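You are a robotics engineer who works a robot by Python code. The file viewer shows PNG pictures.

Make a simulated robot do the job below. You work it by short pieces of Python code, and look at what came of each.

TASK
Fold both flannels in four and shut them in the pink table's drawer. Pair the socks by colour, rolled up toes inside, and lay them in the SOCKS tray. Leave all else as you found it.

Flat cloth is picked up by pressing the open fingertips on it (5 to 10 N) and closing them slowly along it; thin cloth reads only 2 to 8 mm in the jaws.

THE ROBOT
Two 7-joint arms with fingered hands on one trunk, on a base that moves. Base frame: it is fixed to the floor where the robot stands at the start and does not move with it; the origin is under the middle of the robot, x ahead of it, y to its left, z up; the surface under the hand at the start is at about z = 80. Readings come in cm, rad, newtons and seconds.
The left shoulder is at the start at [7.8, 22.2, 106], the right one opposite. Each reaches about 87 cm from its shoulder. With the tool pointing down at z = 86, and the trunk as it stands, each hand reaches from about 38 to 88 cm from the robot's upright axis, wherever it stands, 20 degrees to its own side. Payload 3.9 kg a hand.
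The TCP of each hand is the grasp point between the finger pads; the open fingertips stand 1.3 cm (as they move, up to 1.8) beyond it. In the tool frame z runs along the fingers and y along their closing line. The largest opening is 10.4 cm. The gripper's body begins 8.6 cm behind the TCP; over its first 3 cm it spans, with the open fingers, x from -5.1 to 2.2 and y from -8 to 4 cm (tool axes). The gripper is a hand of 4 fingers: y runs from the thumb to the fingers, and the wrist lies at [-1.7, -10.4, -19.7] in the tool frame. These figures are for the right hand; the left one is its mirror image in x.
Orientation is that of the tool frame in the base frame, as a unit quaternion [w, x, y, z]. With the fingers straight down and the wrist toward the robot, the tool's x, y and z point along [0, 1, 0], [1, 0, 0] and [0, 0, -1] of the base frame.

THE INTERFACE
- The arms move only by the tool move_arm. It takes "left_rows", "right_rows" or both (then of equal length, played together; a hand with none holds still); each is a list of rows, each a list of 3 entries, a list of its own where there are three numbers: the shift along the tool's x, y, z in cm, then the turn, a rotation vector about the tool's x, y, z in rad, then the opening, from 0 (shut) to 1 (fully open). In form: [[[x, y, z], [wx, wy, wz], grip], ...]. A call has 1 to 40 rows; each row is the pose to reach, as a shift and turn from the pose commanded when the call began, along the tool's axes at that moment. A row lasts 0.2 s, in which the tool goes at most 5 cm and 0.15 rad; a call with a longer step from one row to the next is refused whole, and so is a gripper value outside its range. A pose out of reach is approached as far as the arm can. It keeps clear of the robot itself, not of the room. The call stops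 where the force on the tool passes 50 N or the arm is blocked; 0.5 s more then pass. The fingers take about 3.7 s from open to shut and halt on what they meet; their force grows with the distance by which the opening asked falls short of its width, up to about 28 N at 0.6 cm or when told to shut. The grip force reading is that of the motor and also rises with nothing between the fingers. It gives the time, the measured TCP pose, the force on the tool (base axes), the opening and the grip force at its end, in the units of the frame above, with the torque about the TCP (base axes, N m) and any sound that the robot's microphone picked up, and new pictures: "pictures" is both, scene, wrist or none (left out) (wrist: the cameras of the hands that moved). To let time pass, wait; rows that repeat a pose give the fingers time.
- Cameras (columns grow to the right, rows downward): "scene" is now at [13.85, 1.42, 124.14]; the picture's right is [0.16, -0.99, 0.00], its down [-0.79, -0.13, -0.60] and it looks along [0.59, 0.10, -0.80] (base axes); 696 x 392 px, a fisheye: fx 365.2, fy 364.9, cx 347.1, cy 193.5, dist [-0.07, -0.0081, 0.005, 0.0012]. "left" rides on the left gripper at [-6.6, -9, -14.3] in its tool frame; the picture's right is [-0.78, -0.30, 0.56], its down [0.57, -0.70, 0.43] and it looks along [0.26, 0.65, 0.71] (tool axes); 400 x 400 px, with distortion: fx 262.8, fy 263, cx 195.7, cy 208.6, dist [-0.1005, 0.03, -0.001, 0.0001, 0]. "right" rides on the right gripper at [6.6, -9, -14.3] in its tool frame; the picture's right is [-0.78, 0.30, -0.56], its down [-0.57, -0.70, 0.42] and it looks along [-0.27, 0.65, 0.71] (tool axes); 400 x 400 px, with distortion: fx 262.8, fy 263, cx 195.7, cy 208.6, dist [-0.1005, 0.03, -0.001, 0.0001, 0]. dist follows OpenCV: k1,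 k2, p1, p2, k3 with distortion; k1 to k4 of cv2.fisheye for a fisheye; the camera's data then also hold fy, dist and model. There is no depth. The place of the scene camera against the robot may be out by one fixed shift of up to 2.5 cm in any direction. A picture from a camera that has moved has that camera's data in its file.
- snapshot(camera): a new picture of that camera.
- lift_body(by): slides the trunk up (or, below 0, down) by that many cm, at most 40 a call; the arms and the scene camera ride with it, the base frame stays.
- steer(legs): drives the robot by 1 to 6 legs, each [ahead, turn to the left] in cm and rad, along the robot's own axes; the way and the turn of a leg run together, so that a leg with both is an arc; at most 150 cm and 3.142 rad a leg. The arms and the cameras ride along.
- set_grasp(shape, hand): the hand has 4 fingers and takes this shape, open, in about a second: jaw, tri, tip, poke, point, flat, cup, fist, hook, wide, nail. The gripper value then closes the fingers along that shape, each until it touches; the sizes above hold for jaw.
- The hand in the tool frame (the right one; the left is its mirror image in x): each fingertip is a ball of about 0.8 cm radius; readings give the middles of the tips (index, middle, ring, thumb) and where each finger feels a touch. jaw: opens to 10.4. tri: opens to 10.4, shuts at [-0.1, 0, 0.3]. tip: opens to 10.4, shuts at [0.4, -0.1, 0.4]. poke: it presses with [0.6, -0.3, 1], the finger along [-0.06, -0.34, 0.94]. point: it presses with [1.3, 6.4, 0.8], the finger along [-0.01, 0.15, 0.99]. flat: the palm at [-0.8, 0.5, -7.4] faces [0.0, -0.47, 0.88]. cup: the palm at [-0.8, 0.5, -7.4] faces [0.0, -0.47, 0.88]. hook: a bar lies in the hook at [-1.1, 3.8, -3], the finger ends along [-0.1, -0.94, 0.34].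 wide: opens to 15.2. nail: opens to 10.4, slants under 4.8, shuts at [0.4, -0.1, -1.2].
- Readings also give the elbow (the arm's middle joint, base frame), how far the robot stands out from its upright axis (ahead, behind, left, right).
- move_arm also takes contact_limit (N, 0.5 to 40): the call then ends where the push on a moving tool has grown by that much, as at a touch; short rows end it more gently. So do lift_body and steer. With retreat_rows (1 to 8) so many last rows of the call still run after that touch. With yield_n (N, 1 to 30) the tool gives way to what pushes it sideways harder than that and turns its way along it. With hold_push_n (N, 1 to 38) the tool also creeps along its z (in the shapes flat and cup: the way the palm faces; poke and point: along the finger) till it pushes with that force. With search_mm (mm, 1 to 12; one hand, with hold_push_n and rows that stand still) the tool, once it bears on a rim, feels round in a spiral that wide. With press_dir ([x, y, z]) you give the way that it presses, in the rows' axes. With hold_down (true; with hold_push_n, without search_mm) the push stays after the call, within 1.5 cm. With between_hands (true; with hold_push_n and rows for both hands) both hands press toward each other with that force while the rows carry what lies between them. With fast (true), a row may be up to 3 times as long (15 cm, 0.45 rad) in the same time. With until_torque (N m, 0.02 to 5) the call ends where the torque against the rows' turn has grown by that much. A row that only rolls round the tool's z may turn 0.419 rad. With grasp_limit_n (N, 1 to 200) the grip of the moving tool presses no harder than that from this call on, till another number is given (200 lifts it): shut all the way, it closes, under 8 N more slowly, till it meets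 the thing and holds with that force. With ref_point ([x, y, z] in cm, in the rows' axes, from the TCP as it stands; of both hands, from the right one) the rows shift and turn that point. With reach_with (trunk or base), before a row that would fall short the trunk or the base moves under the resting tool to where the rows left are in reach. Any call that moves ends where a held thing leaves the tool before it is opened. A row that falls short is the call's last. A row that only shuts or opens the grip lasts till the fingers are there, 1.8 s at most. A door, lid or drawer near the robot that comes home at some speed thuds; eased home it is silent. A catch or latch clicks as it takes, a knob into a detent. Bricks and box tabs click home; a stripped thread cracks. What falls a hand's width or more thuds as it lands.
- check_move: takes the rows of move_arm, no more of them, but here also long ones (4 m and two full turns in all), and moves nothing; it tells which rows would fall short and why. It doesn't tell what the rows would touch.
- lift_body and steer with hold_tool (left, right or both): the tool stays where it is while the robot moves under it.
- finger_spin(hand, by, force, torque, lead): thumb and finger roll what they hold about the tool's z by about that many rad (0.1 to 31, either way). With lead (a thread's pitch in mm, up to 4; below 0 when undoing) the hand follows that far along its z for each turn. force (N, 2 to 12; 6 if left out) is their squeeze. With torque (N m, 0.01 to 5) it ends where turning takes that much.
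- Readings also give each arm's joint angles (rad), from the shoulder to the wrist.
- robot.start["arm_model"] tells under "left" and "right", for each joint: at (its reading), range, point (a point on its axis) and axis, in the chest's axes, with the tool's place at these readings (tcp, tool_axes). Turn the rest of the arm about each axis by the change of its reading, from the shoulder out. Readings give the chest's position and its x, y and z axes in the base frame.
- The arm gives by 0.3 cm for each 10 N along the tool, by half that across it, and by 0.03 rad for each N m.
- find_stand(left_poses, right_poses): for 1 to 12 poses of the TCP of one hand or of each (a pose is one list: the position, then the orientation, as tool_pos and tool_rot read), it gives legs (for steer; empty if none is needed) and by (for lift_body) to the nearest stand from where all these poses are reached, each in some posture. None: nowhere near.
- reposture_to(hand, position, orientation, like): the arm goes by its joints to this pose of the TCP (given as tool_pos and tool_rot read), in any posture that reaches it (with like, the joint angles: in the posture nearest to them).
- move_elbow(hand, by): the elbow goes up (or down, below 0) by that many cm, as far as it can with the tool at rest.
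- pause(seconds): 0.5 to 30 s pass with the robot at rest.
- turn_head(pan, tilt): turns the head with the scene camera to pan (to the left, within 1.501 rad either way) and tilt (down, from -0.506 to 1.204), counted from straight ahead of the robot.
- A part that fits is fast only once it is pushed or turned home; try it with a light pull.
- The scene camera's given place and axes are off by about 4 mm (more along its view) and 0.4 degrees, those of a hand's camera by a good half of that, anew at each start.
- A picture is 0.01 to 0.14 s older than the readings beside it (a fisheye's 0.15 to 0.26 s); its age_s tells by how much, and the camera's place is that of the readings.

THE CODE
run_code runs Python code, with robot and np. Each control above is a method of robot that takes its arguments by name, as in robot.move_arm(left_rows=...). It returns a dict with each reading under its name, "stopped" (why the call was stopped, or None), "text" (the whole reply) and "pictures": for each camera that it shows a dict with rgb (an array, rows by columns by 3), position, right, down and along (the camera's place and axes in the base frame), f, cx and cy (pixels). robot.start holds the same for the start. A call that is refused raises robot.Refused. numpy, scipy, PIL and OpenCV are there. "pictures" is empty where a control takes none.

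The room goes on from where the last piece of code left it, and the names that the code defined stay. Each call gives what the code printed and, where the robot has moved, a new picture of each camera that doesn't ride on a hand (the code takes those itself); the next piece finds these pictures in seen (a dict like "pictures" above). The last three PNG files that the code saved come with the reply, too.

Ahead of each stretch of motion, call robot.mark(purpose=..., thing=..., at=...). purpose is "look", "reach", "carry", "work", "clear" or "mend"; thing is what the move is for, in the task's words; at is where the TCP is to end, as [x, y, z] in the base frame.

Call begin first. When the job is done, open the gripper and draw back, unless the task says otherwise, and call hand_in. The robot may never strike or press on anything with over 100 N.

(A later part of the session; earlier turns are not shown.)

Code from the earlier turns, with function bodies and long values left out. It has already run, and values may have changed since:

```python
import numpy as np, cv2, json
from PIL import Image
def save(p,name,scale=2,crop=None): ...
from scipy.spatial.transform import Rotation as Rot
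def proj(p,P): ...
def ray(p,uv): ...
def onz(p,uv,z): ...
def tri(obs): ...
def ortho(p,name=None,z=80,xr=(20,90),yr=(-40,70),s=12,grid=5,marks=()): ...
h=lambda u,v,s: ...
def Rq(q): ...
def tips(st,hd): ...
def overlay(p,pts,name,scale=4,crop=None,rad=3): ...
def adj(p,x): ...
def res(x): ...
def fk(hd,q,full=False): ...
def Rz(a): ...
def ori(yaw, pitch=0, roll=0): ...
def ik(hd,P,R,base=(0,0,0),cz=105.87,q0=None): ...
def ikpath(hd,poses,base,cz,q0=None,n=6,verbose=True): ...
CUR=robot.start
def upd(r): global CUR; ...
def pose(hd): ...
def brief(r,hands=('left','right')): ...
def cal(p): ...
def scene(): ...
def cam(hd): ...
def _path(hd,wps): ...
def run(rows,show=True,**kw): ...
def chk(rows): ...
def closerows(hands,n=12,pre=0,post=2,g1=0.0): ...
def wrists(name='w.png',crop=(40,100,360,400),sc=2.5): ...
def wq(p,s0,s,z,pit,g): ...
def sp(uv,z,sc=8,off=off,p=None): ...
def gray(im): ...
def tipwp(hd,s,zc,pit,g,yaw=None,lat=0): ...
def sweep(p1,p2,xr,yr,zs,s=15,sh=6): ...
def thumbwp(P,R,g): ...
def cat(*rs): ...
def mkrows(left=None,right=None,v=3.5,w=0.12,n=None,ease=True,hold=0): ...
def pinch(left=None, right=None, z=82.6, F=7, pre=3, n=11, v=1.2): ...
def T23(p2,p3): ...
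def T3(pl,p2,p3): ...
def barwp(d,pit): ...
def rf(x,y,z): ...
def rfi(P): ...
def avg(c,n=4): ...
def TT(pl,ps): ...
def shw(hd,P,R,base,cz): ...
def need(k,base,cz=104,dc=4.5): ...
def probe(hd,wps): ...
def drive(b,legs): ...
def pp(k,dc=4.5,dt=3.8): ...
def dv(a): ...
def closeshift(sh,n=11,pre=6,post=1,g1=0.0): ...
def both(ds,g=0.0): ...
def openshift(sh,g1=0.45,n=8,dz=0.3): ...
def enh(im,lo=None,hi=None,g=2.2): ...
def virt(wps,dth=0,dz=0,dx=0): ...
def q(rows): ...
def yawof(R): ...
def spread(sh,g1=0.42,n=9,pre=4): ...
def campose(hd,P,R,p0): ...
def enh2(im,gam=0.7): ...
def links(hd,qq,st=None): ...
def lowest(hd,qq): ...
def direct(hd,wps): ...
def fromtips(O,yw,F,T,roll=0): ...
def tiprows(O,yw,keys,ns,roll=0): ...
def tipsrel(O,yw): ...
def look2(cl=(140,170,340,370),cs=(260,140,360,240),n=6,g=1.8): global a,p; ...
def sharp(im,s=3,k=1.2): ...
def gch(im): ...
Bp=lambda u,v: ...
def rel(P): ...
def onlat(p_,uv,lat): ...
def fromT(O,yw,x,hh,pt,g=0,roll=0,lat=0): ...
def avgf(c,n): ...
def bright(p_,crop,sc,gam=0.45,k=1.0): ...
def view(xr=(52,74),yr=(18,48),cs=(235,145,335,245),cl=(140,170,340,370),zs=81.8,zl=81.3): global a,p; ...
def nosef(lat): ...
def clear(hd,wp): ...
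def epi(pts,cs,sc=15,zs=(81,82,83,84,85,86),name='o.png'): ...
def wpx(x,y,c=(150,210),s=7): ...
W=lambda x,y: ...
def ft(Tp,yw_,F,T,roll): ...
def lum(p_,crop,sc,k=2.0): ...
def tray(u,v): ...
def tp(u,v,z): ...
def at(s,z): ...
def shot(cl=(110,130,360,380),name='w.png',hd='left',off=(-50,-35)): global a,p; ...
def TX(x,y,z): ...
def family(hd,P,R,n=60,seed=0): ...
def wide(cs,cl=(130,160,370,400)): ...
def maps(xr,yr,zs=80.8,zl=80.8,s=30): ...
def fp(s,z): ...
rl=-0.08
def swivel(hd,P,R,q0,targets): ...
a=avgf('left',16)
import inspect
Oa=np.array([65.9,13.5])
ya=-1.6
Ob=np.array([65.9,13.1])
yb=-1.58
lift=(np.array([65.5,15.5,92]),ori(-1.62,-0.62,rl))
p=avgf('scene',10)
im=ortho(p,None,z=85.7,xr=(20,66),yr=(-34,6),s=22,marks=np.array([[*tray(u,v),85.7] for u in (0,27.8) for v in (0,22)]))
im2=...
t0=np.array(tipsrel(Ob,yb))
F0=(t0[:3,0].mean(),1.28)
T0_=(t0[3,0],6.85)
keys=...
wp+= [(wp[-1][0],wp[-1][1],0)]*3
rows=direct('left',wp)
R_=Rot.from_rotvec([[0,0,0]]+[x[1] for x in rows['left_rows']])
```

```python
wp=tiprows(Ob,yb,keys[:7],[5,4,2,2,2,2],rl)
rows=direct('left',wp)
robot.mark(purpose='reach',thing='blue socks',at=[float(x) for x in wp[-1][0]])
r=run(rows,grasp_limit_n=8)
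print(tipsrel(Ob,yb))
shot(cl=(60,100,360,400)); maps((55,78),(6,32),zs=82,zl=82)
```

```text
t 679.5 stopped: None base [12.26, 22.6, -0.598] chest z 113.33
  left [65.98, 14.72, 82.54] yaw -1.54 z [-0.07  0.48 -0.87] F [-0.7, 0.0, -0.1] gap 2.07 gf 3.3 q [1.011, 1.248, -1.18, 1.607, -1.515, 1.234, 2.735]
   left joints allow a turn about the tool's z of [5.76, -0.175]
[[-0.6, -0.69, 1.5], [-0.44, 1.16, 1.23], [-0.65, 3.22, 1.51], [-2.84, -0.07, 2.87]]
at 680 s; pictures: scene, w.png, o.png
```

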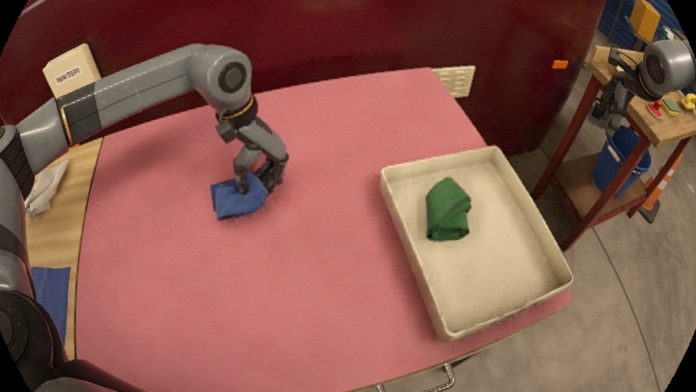

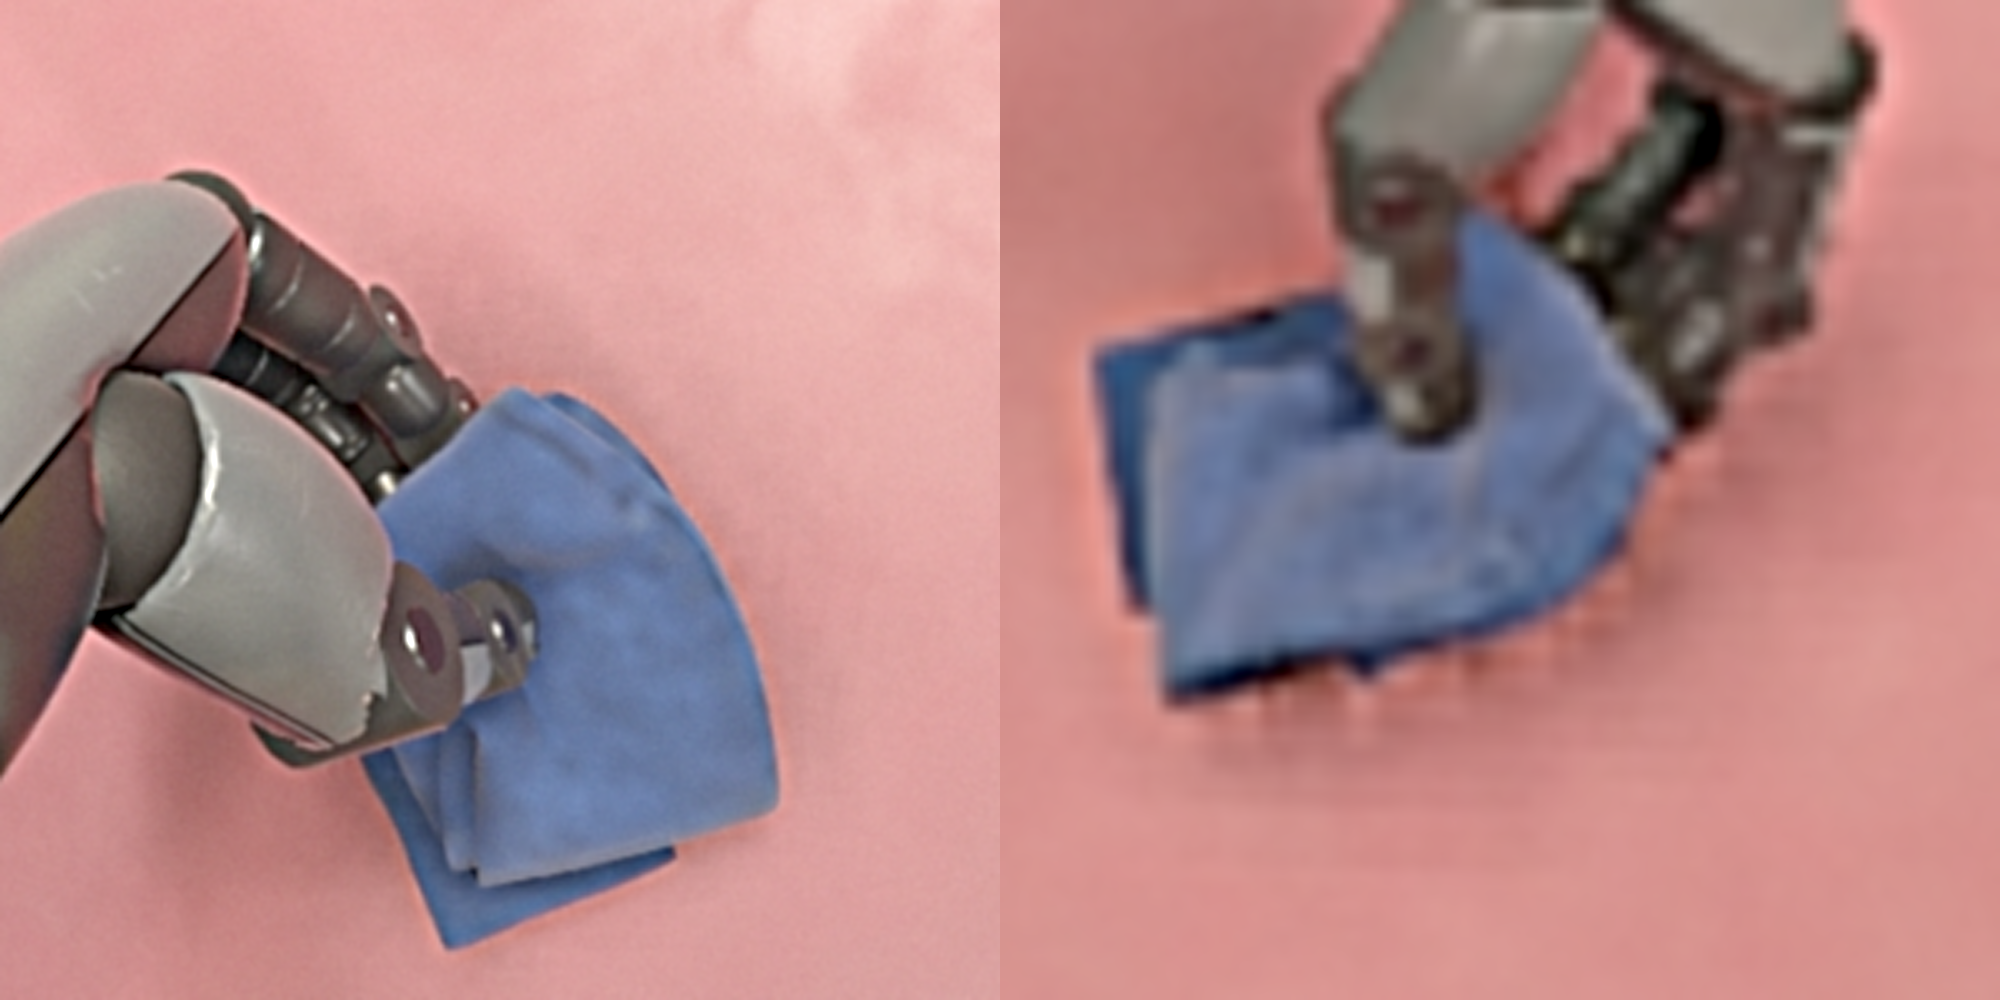

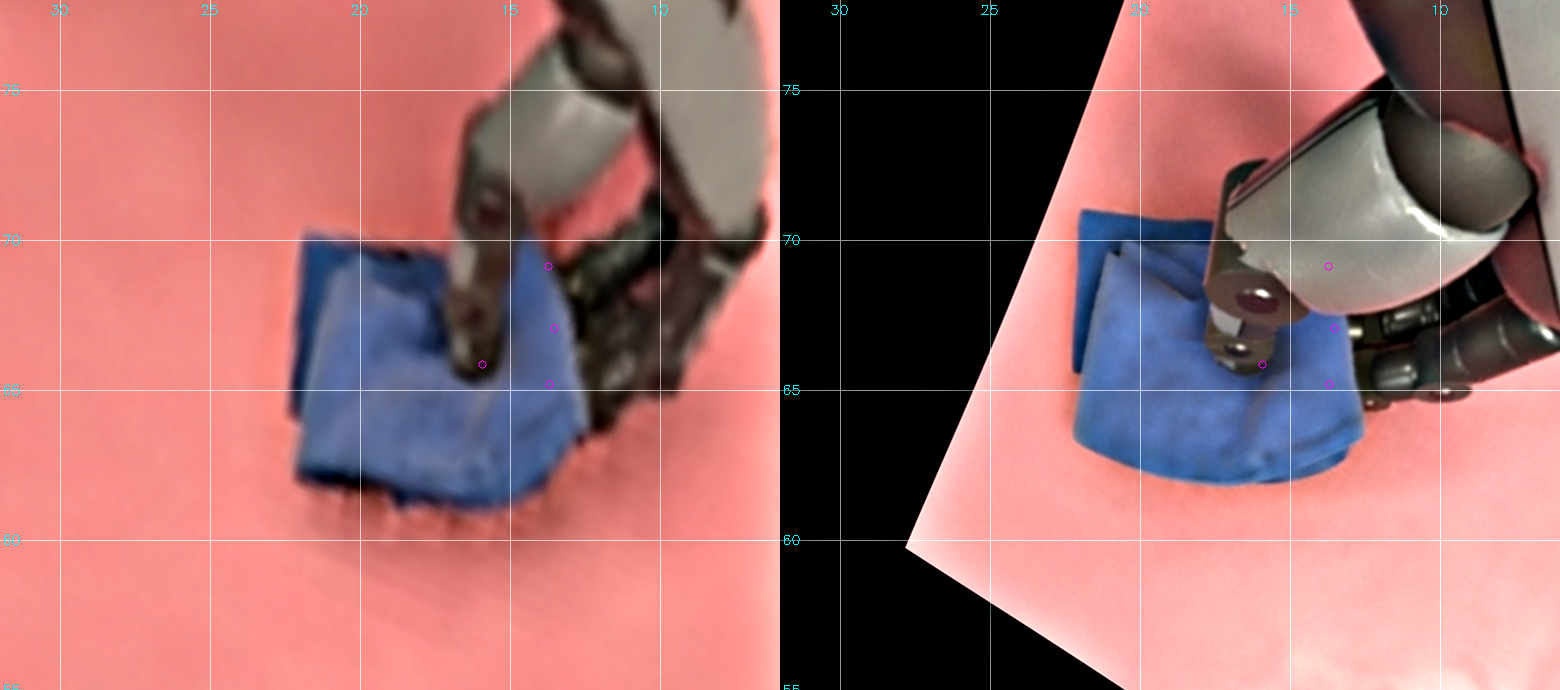

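```python
wp=tiprows(Ob,yb,keys[6:],[2,2,2,2],rl)
wp+= [(wp[-1][0],wp[-1][1],0)]*3
r=run(direct('left',wp),grasp_limit_n=8)
print(tipsrel(Ob,yb)); print([l for l in r['text'].split('\n') if 'touch' in l or 'feel' in l])
shot(cl=(60,100,360,400)); maps((55,78),(6,32),zs=82,zl=82)
```

```text
t 682.4 stopped: None base [12.26, 22.6, -0.598] chest z 113.33
  left [65.92, 16.15, 83.1] yaw -1.52 z [-0.08  0.68 -0.73] F [-0.6, 0.4, -0.9] gap 1.62 gf 7.4 q [1.121, 1.136, -1.262, 1.511, -1.595, 1.466, 2.812]
   left_mean force [-0.61, 0.54, -0.93]
   right_mean force [0.05, 0.13, 0.01]
   left joints allow a turn about the tool's z of [1.396, -0.175]
[[-2.35, -0.88, 1.95], [-2.26, 0.98, 1.65], [-2.6, 3.05, 1.92], [-3.84, 0.02, 3.49]]
[]
at 682 s; pictures: scene, w.png, o.png
```

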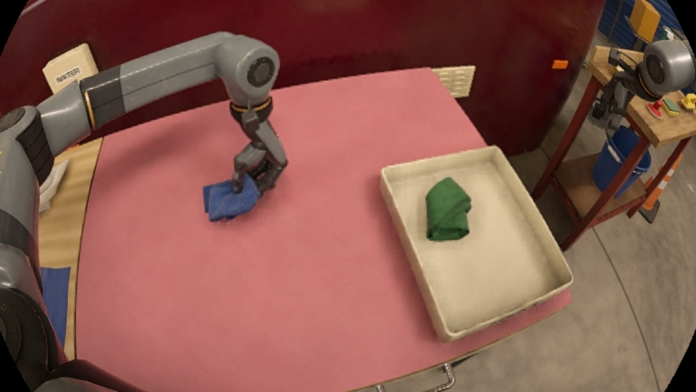

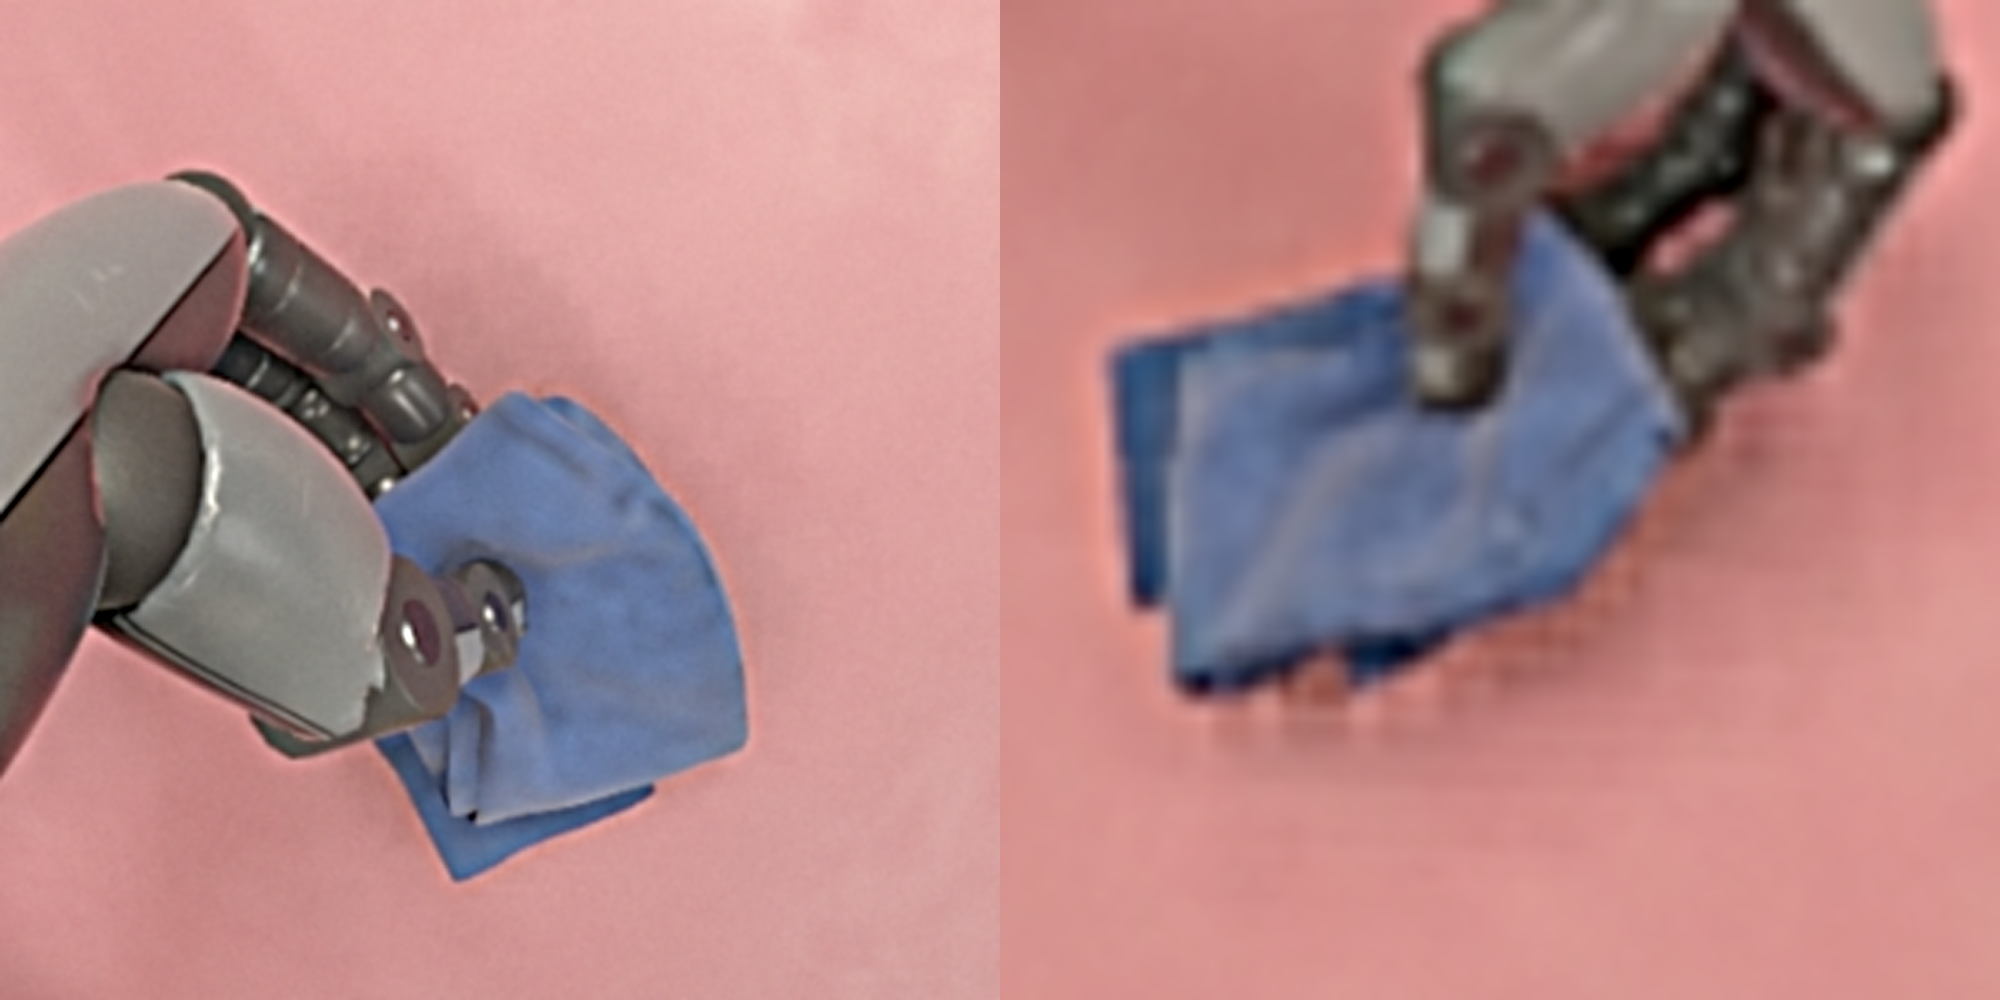

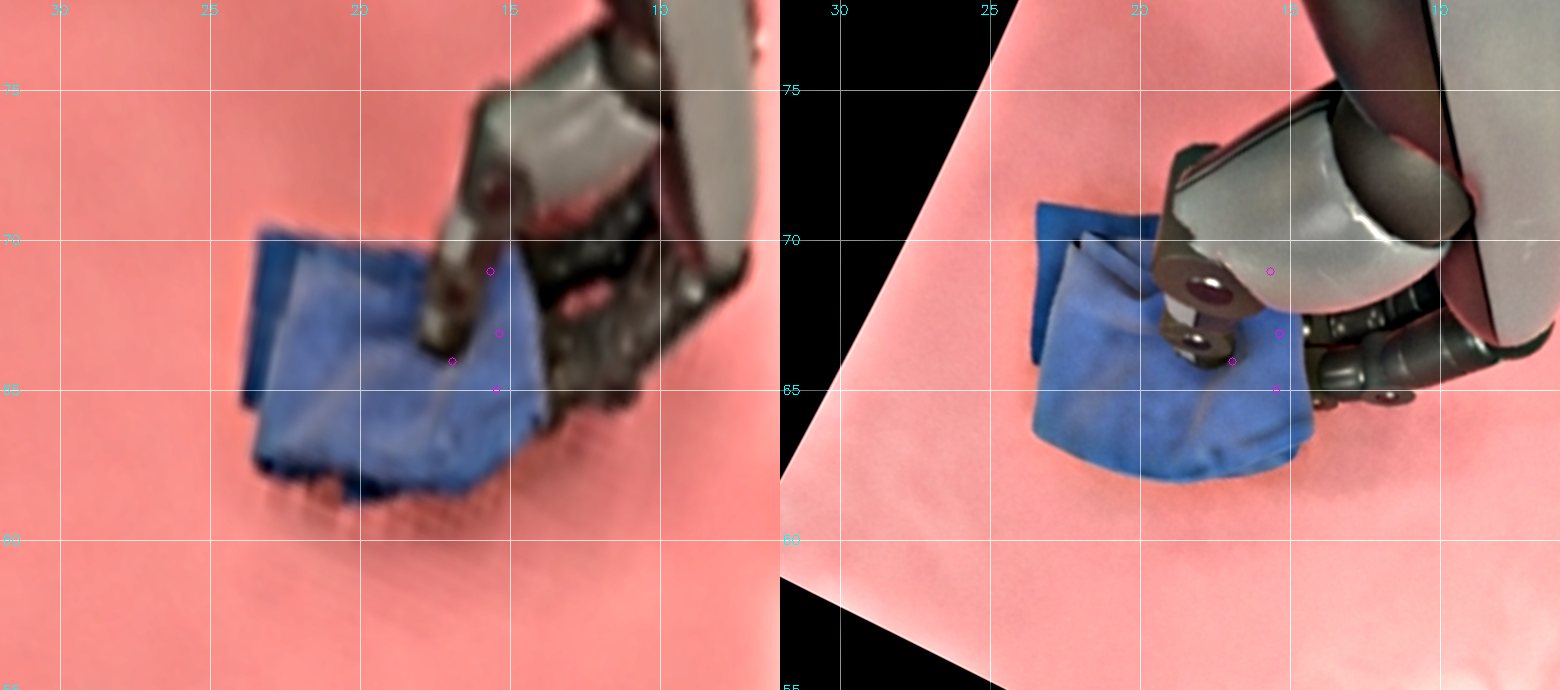

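```python
wp=[(np.array([65.9,16.4,86.0]),ori(-1.62,-0.72,rl),0),(np.array([64.5,15.0,90.5]),ori(-1.70,-0.70,rl),0),(np.array([60,10.5,94]),ori(-1.82,-0.68,rl),0)]
clear('left',wp)
rows=mkrows(left=wp,v=1.6,w=0.08); print(len(rows['left_rows']),q(rows))
robot.mark(purpose='carry',thing='blue socks',at=[*map(float,tray(7.2,11.2)),83.6])
r=run(rows)
shot(cl=(60,100,360,400),off=(-50,-40))
```

```text
[65.9 16.4 86. ] [ 1.14  1.21 -1.23  1.58 -1.56  1.48  2.77] 0.0 0.0 margin 0.23 low 23.5 elbow z 113.5
[64.5 15.  90.5] [ 1.2   1.22 -1.19  1.64 -1.52  1.55  2.76] 0.01 0.0 margin 0.25 low 28.1 elbow z 115.0
[60.  10.5 94. ] [ 1.29  1.11 -1.17  1.69 -1.49  1.62  2.81] 0.02 0.0 margin 0.19 low 31.6 elbow z 115.7
13 OK
t 685.5 stopped: None base [12.26, 22.6, -0.598] chest z 113.41
  left [60.0, 10.44, 94.01] yaw -1.78 z [ 0.08  0.63 -0.77] F [-0.4, 0.3, -0.8] gap 1.62 gf 8.0 q [1.306, 1.098, -1.187, 1.672, -1.491, 1.614, 2.801]
   left joints allow a turn about the tool's z of [1.745, -0.175]
at 687 s; pictures: scene, w.png
```

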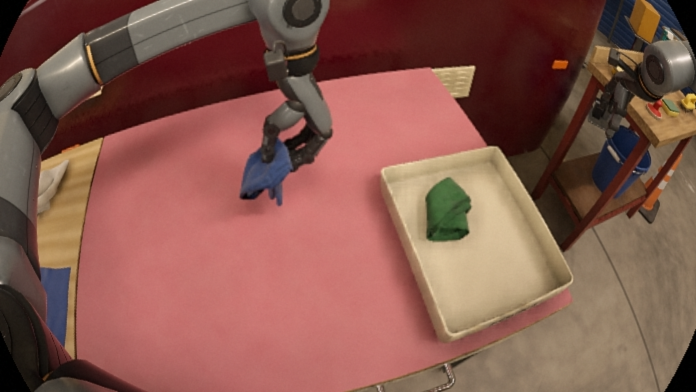

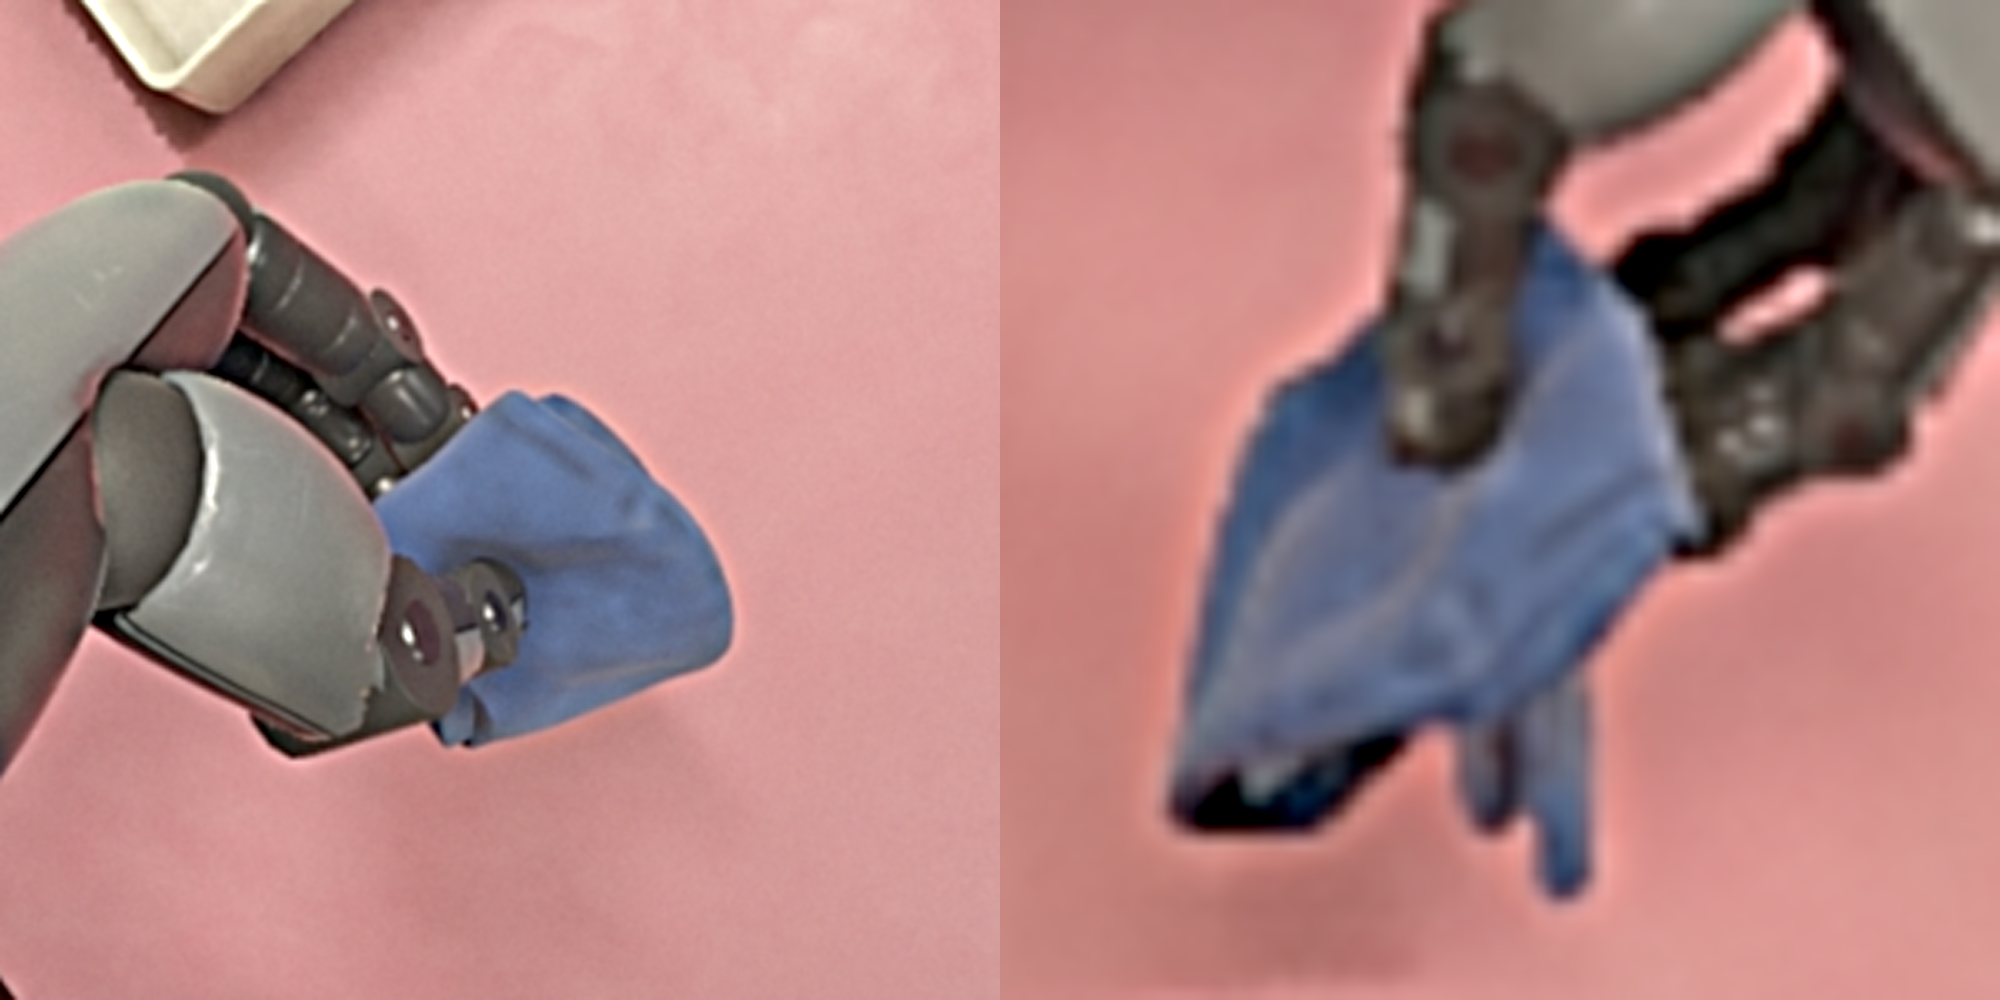

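```python
P0,R0=pose('left'); u=proj(p,CUR['left_tool_pos']).astype(int); x0=u[0]-50; y0=u[1]-40
lat=dv(-1.82+np.pi/2)
def onlat(px,py,l):
    uv=(x0+(px-1000)/10-0.5,y0+py/10-0.5)
    A_=onz(p,uv,80); B_=onz(p,uv,100)
    A_=np.array([*np.ravel(A_)[:2],80]);B_=np.array([*np.ravel(B_)[:2],100])
    fa=(A_[:2]-P0[:2])@lat-l; fb=(B_[:2]-P0[:2])@lat-l; X=A_+(B_-A_)*fa/(fa-fb)
    return round((X[:2]-P0[:2])@dv(-1.82),1), round(X[2]-P0[2],1)
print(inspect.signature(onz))
for nm,(px,py) in dict(outer=(1565,900),inner=(1490,830),crease=(1180,825),rear=(1700,540)).items():
    print(nm,[onlat(px,py,l) for l in (-4.5,-3,-1,0)])
```

```text
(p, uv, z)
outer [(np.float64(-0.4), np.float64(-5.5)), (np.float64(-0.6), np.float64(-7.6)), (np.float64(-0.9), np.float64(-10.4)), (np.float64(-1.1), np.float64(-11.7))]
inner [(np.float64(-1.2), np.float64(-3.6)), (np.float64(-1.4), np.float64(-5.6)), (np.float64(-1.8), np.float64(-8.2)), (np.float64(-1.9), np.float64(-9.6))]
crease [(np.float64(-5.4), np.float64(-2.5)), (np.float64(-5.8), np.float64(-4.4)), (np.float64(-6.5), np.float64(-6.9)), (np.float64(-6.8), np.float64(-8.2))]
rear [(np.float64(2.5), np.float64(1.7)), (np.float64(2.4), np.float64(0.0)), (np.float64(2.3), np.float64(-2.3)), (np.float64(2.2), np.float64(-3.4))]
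at 687 s; pictures: none, as the robot has not moved
```

```python
yt=-2.02
def TP(u,v,z): return np.array([*tray(u,v),z])
wp=[(np.array([51,3,96.3]),ori(-1.98,-0.64,rl),0),(TP(11.5,3.2,96.3),ori(-2.05,-0.62,rl),0),(TP(8.8,5.6,94.3),ori(-2.04,-0.62,rl),0),(TP(8.2,6.3,90.0),ori(yt,-0.64,rl),0)]
wp2=[(TP(8.0,6.8,88.3),ori(yt,-0.65,rl),0),(TP(7.8,8.2,86.4),ori(yt,-0.67,rl),0),(TP(7.6,9.7,84.8),ori(yt,-0.70,rl),0),(TP(7.4,11.0,83.6),ori(yt,-0.72,rl),0)]
clear('left',wp+wp2)
print(q(direct('left',wp+wp2)))
rows=mkrows(left=wp,v=2.6,w=0.08); print(len(rows['left_rows']),q(rows))
```

```text
[51.   3.  96.3] [ 1.41  0.86 -1.18  1.69 -1.47  1.63  2.93] 0.0 0.0 margin 0.07 low 34.0 elbow z 116.0
[40.6 -6.4 96.3] [ 1.91  0.53 -1.66  1.51 -1.08  1.28  2.97] 0.0 0.0 margin 0.03 low 34.0 elbow z 126.0
[37.6 -8.3 94.3] [ 2.01  0.4  -1.8   1.46 -0.94  1.16  2.97] 0.02 0.0 margin 0.03 low 32.0 elbow z 127.6
[36.9 -8.9 90. ] [ 2.02  0.3  -1.9   1.42 -0.89  1.07  2.97] 0.01 0.0 margin 0.03 low 27.7 elbow z 126.6
[36.6 -9.4 88.3] [ 2.    0.26 -1.92  1.38 -0.89  1.06  2.97] 0.0 0.0 margin 0.03 low 25.9 elbow z 125.5
[ 36.2 -10.7  86.4] [ 1.97  0.17 -1.94  1.27 -0.89  1.07  2.96] 0.01 0.0 margin 0.04 low 24.0 elbow z 123.7
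[ 35.8 -12.2  84.8] [ 1.93  0.08 -1.96  1.15 -0.87  1.11  2.93] 0.01 0.0 margin 0.07 low 22.3 elbow z 121.8
[ 35.4 -13.4  83.6] [ 1.9  -0.   -1.97  1.03 -0.86  1.14  2.91] 0.01 0.0 margin 0.09 low 21.1 elbow z 120.0
OK
17 OK
at 687 s; pictures: scene
```

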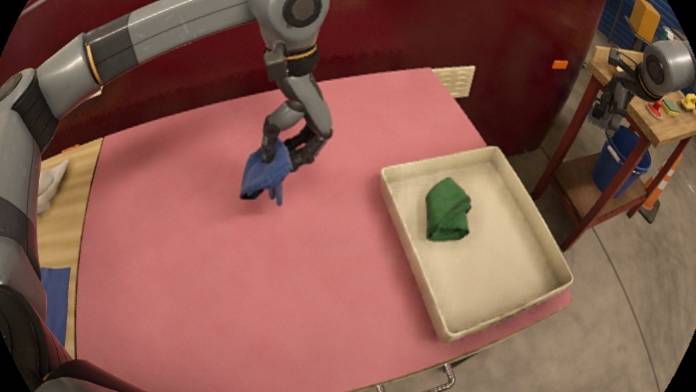

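```python
yt=-2.08
wp=[(np.array([51,3,96.3]),ori(-2.03,-0.64,rl),0),(TP(11.5,3.4,96.3),ori(-2.14,-0.62,rl),0),(TP(8.8,5.8,94.3),ori(-2.12,-0.62,rl),0),(TP(8.3,6.5,90.0),ori(yt,-0.64,rl),0)]
rows=mkrows(left=wp,v=2.4,w=0.08); print(len(rows['left_rows']),q(rows))
r=run(rows)
shot(cl=(40,60,400,400),off=(-50,-40))
```

```text
19 OK
t 691.3 stopped: None base [12.26, 22.6, -0.598] chest z 113.32
  left [37.0, -9.12, 89.96] yaw -2.03 z [ 0.22  0.56 -0.8 ] F [-0.7, 0.1, -0.6] gap 1.62 gf 7.8 q [1.808, 0.314, -1.655, 1.363, -1.182, 1.253, 3.011]
   left joints allow a turn about the tool's z of [1.222, 0.0]
at 691 s; pictures: scene
```

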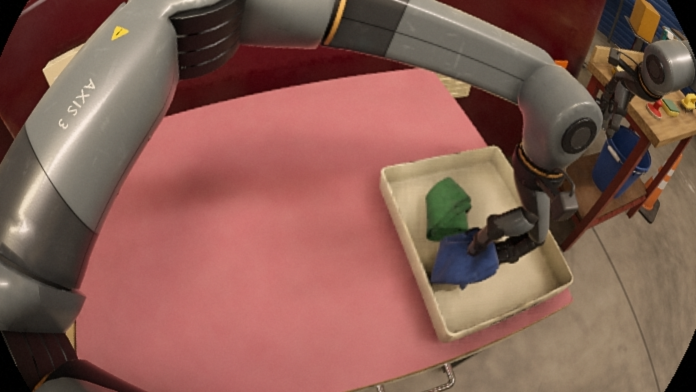

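```python
def shot2(cl=(100,100,400,400),box=(395,185,545,335)):
    global a,p
    a=avgf('left',10); p=avgf('scene',10)
    i1=Image.fromarray(bright(a,cl,3,0.7)).resize((960,960),Image.LANCZOS); i2=Image.fromarray(bright(p,box,6,0.7)).resize((960,960),Image.LANCZOS)
    Image.fromarray(np.hstack([np.array(i1),np.array(i2)])).save('w.png')
shot2(cl=(0,0,400,400))
```

```text
at 691 s; pictures: w.png
```

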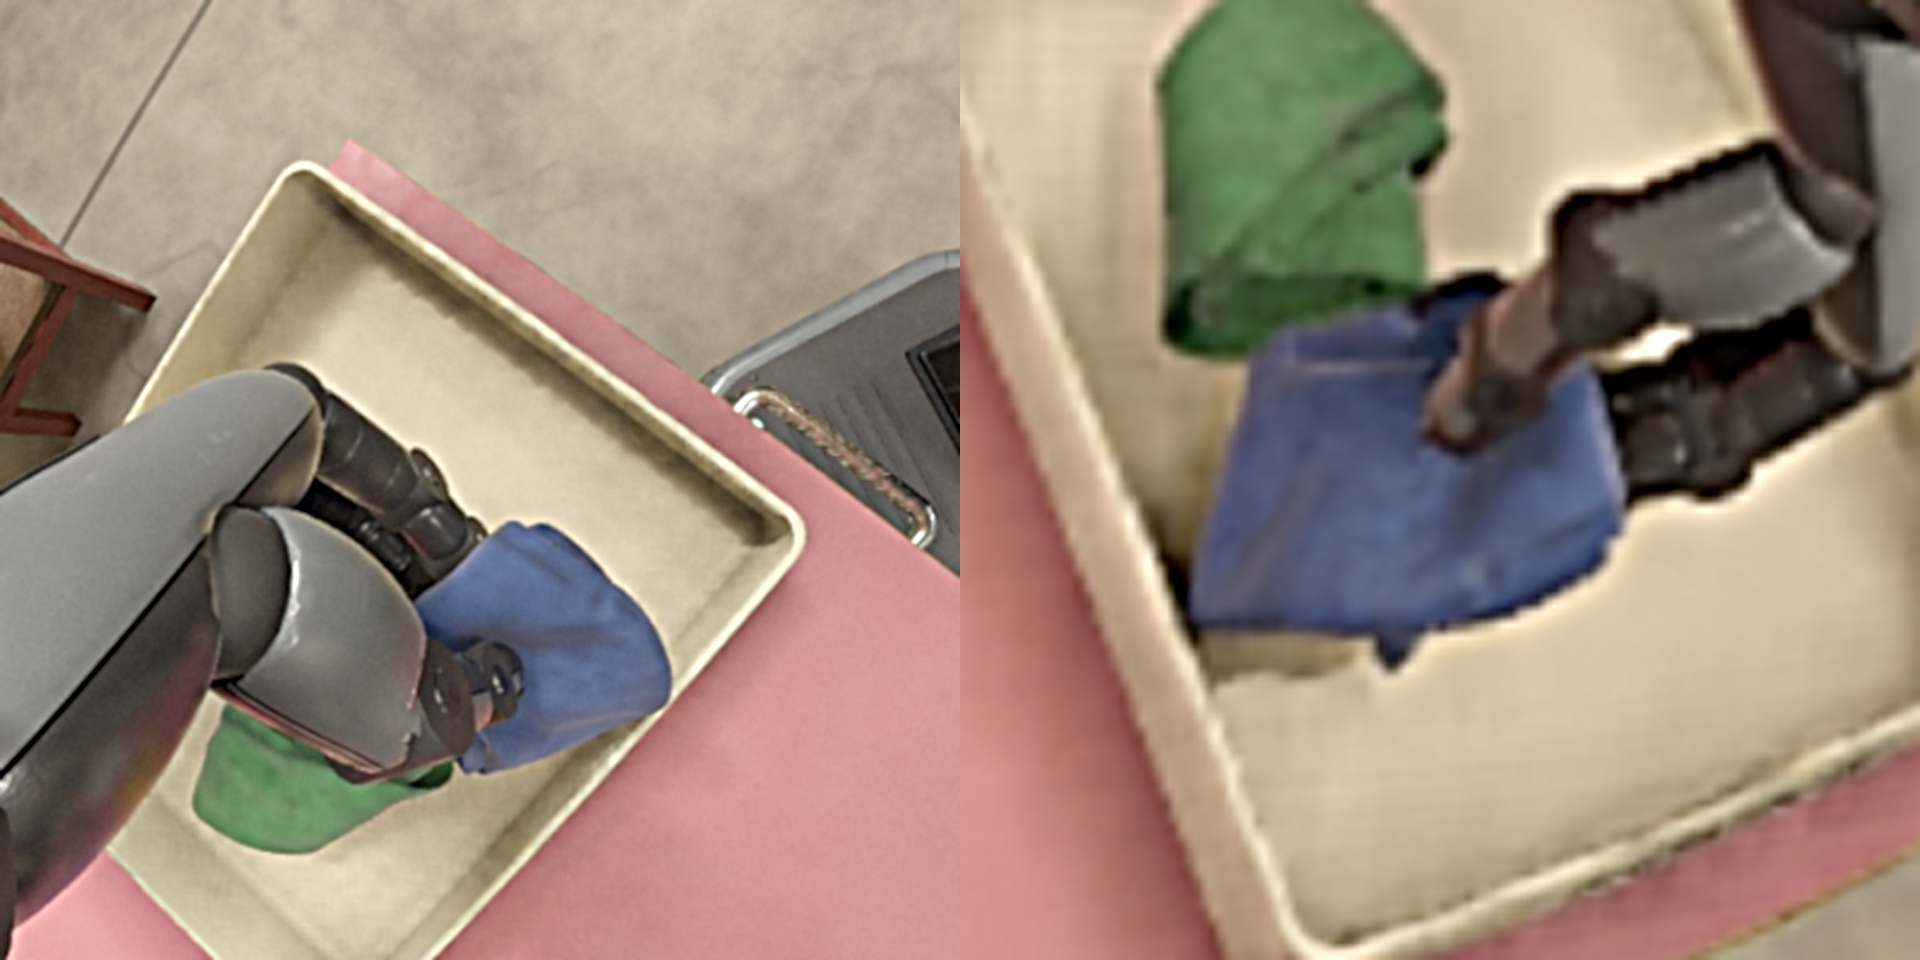

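```python
yt=-2.11
wp2=[(TP(8.0,6.9,88.2),ori(yt+0.02,-0.65,rl),0),(TP(7.8,8.3,86.4),ori(yt,-0.67,rl),0),(TP(7.6,9.8,84.8),ori(yt,-0.70,rl),0),(TP(7.5,11.1,83.6),ori(yt,-0.72,rl),0)]
rows=mkrows(left=wp2,v=0.8,w=0.08); print(len(rows['left_rows']),q(rows))
r=run(rows,contact_limit=6)
shot2(cl=(0,0,400,400))
```

```text
13 OK
t 695.2 stopped: None base [12.26, 22.6, -0.598] chest z 113.32
  left [35.4, -13.61, 83.63] yaw -2.06 z [ 0.27  0.6  -0.75] F [-0.6, 0.2, -0.5] gap 1.62 gf 7.9 q [1.74, 0.005, -1.728, 0.983, -1.185, 1.293, 2.899]
   left joints allow a turn about the tool's z of [0.524, 0.0]
at 695 s; pictures: scene, w.png
```

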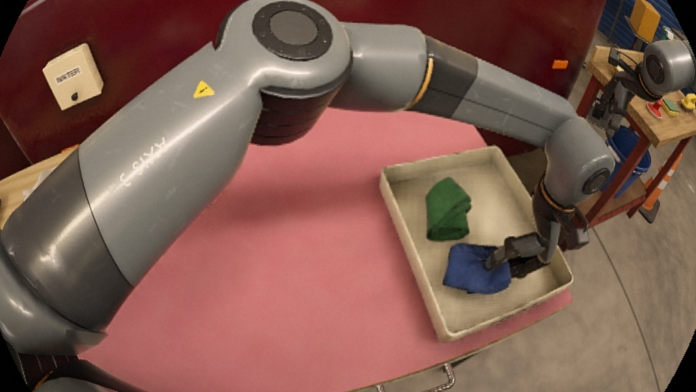

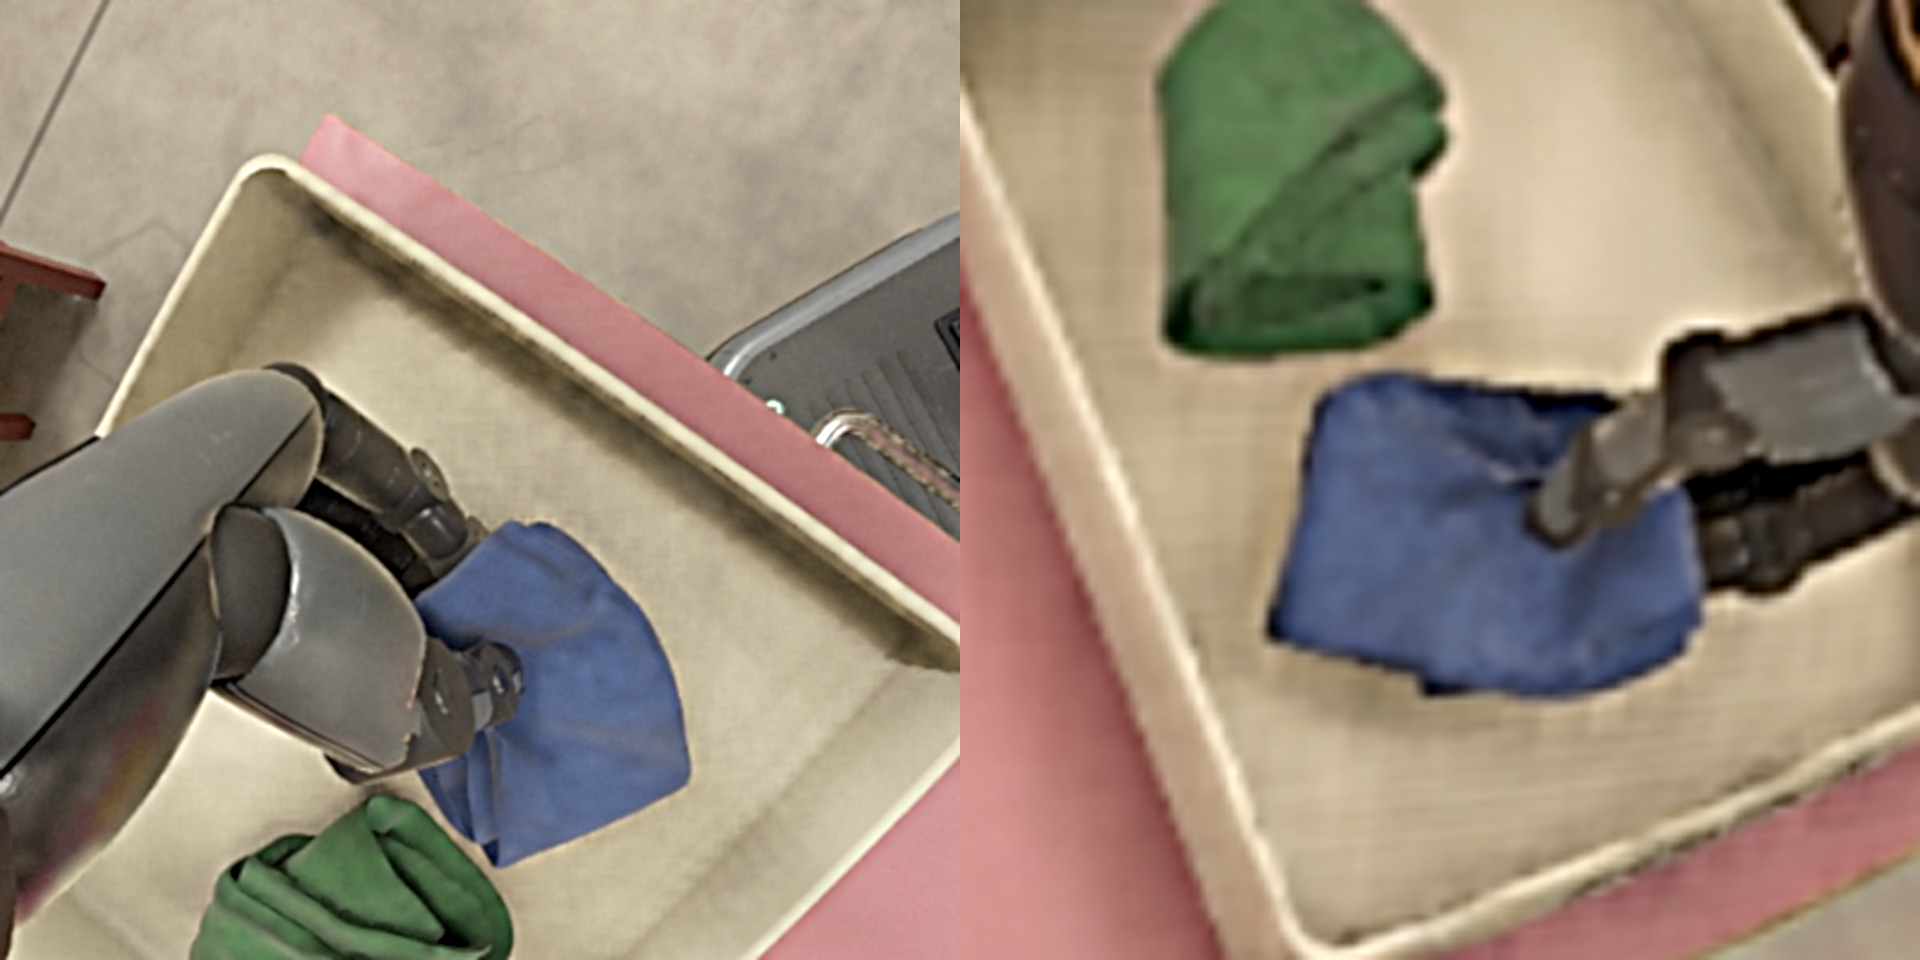

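```python
P0,R0=pose('left'); O1=P0[:2]+2.55*dv(yt); print(tipsrel(O1,yt))
keys=[((-2.0,2.3),(-3.5,3.8)),((-1.5,1.85),(-3.5,3.5)),((-0.7,1.6),(-3.4,3.3)),((0.4,1.55),(-3.3,3.3)),((1.3,1.6),(-3.3,3.6)),((1.6,2.6),(-3.3,4.9)),((1.5,5.0),(-3.4,7.2)),((1.0,9.0),(-4.2,11.4))]
wp=tiprows(O1,yt,keys,[2,2,3,3,2,2,2],rl)
rows=direct('left',wp); print(q(rows)); print([float(w[2]) for w in wp])
R_=Rot.from_rotvec([[0,0,0]]+[x[1] for x in rows['left_rows']]); print((R_[1:]*R_[:-1].inv()).magnitude().round(2))
robot.mark(purpose='clear',thing='blue socks',at=[float(x) for x in wp[-1][0]])
if q(rows)=='OK':
    r=run(rows)
    shot2(cl=(0,0,400,400))
```

```text
[[-1.82, -0.86, 2.49], [-1.72, 0.99, 2.21], [-2.06, 3.06, 2.48], [-3.35, 0.03, 4.0]]
OK
[0.068, 0.091, 0.119, 0.148, 0.176, 0.205, 0.235, 0.264, 0.294, 0.324, 0.343, 0.362, 0.36, 0.358, 0.375, 0.392]
[0.01 0.04 0.07 0.06 0.05 0.04 0.03 0.01 0.01 0.01 0.01 0.01 0.01 0.01
 0.01 0.01]
t 698.8 stopped: None base [12.26, 22.6, -0.598] chest z 113.32
  left [34.87, -14.56, 90.72] yaw -2.08 z [ 0.14  0.4  -0.91] F [-0.6, 0.0, -0.3] gap 3.87 gf 0.1 q [1.765, 0.272, -1.585, 1.283, -1.175, 1.122, 2.92]
   left joints allow a turn about the tool's z of [1.047, 0.0]
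at 699 s; pictures: scene, w.png
```

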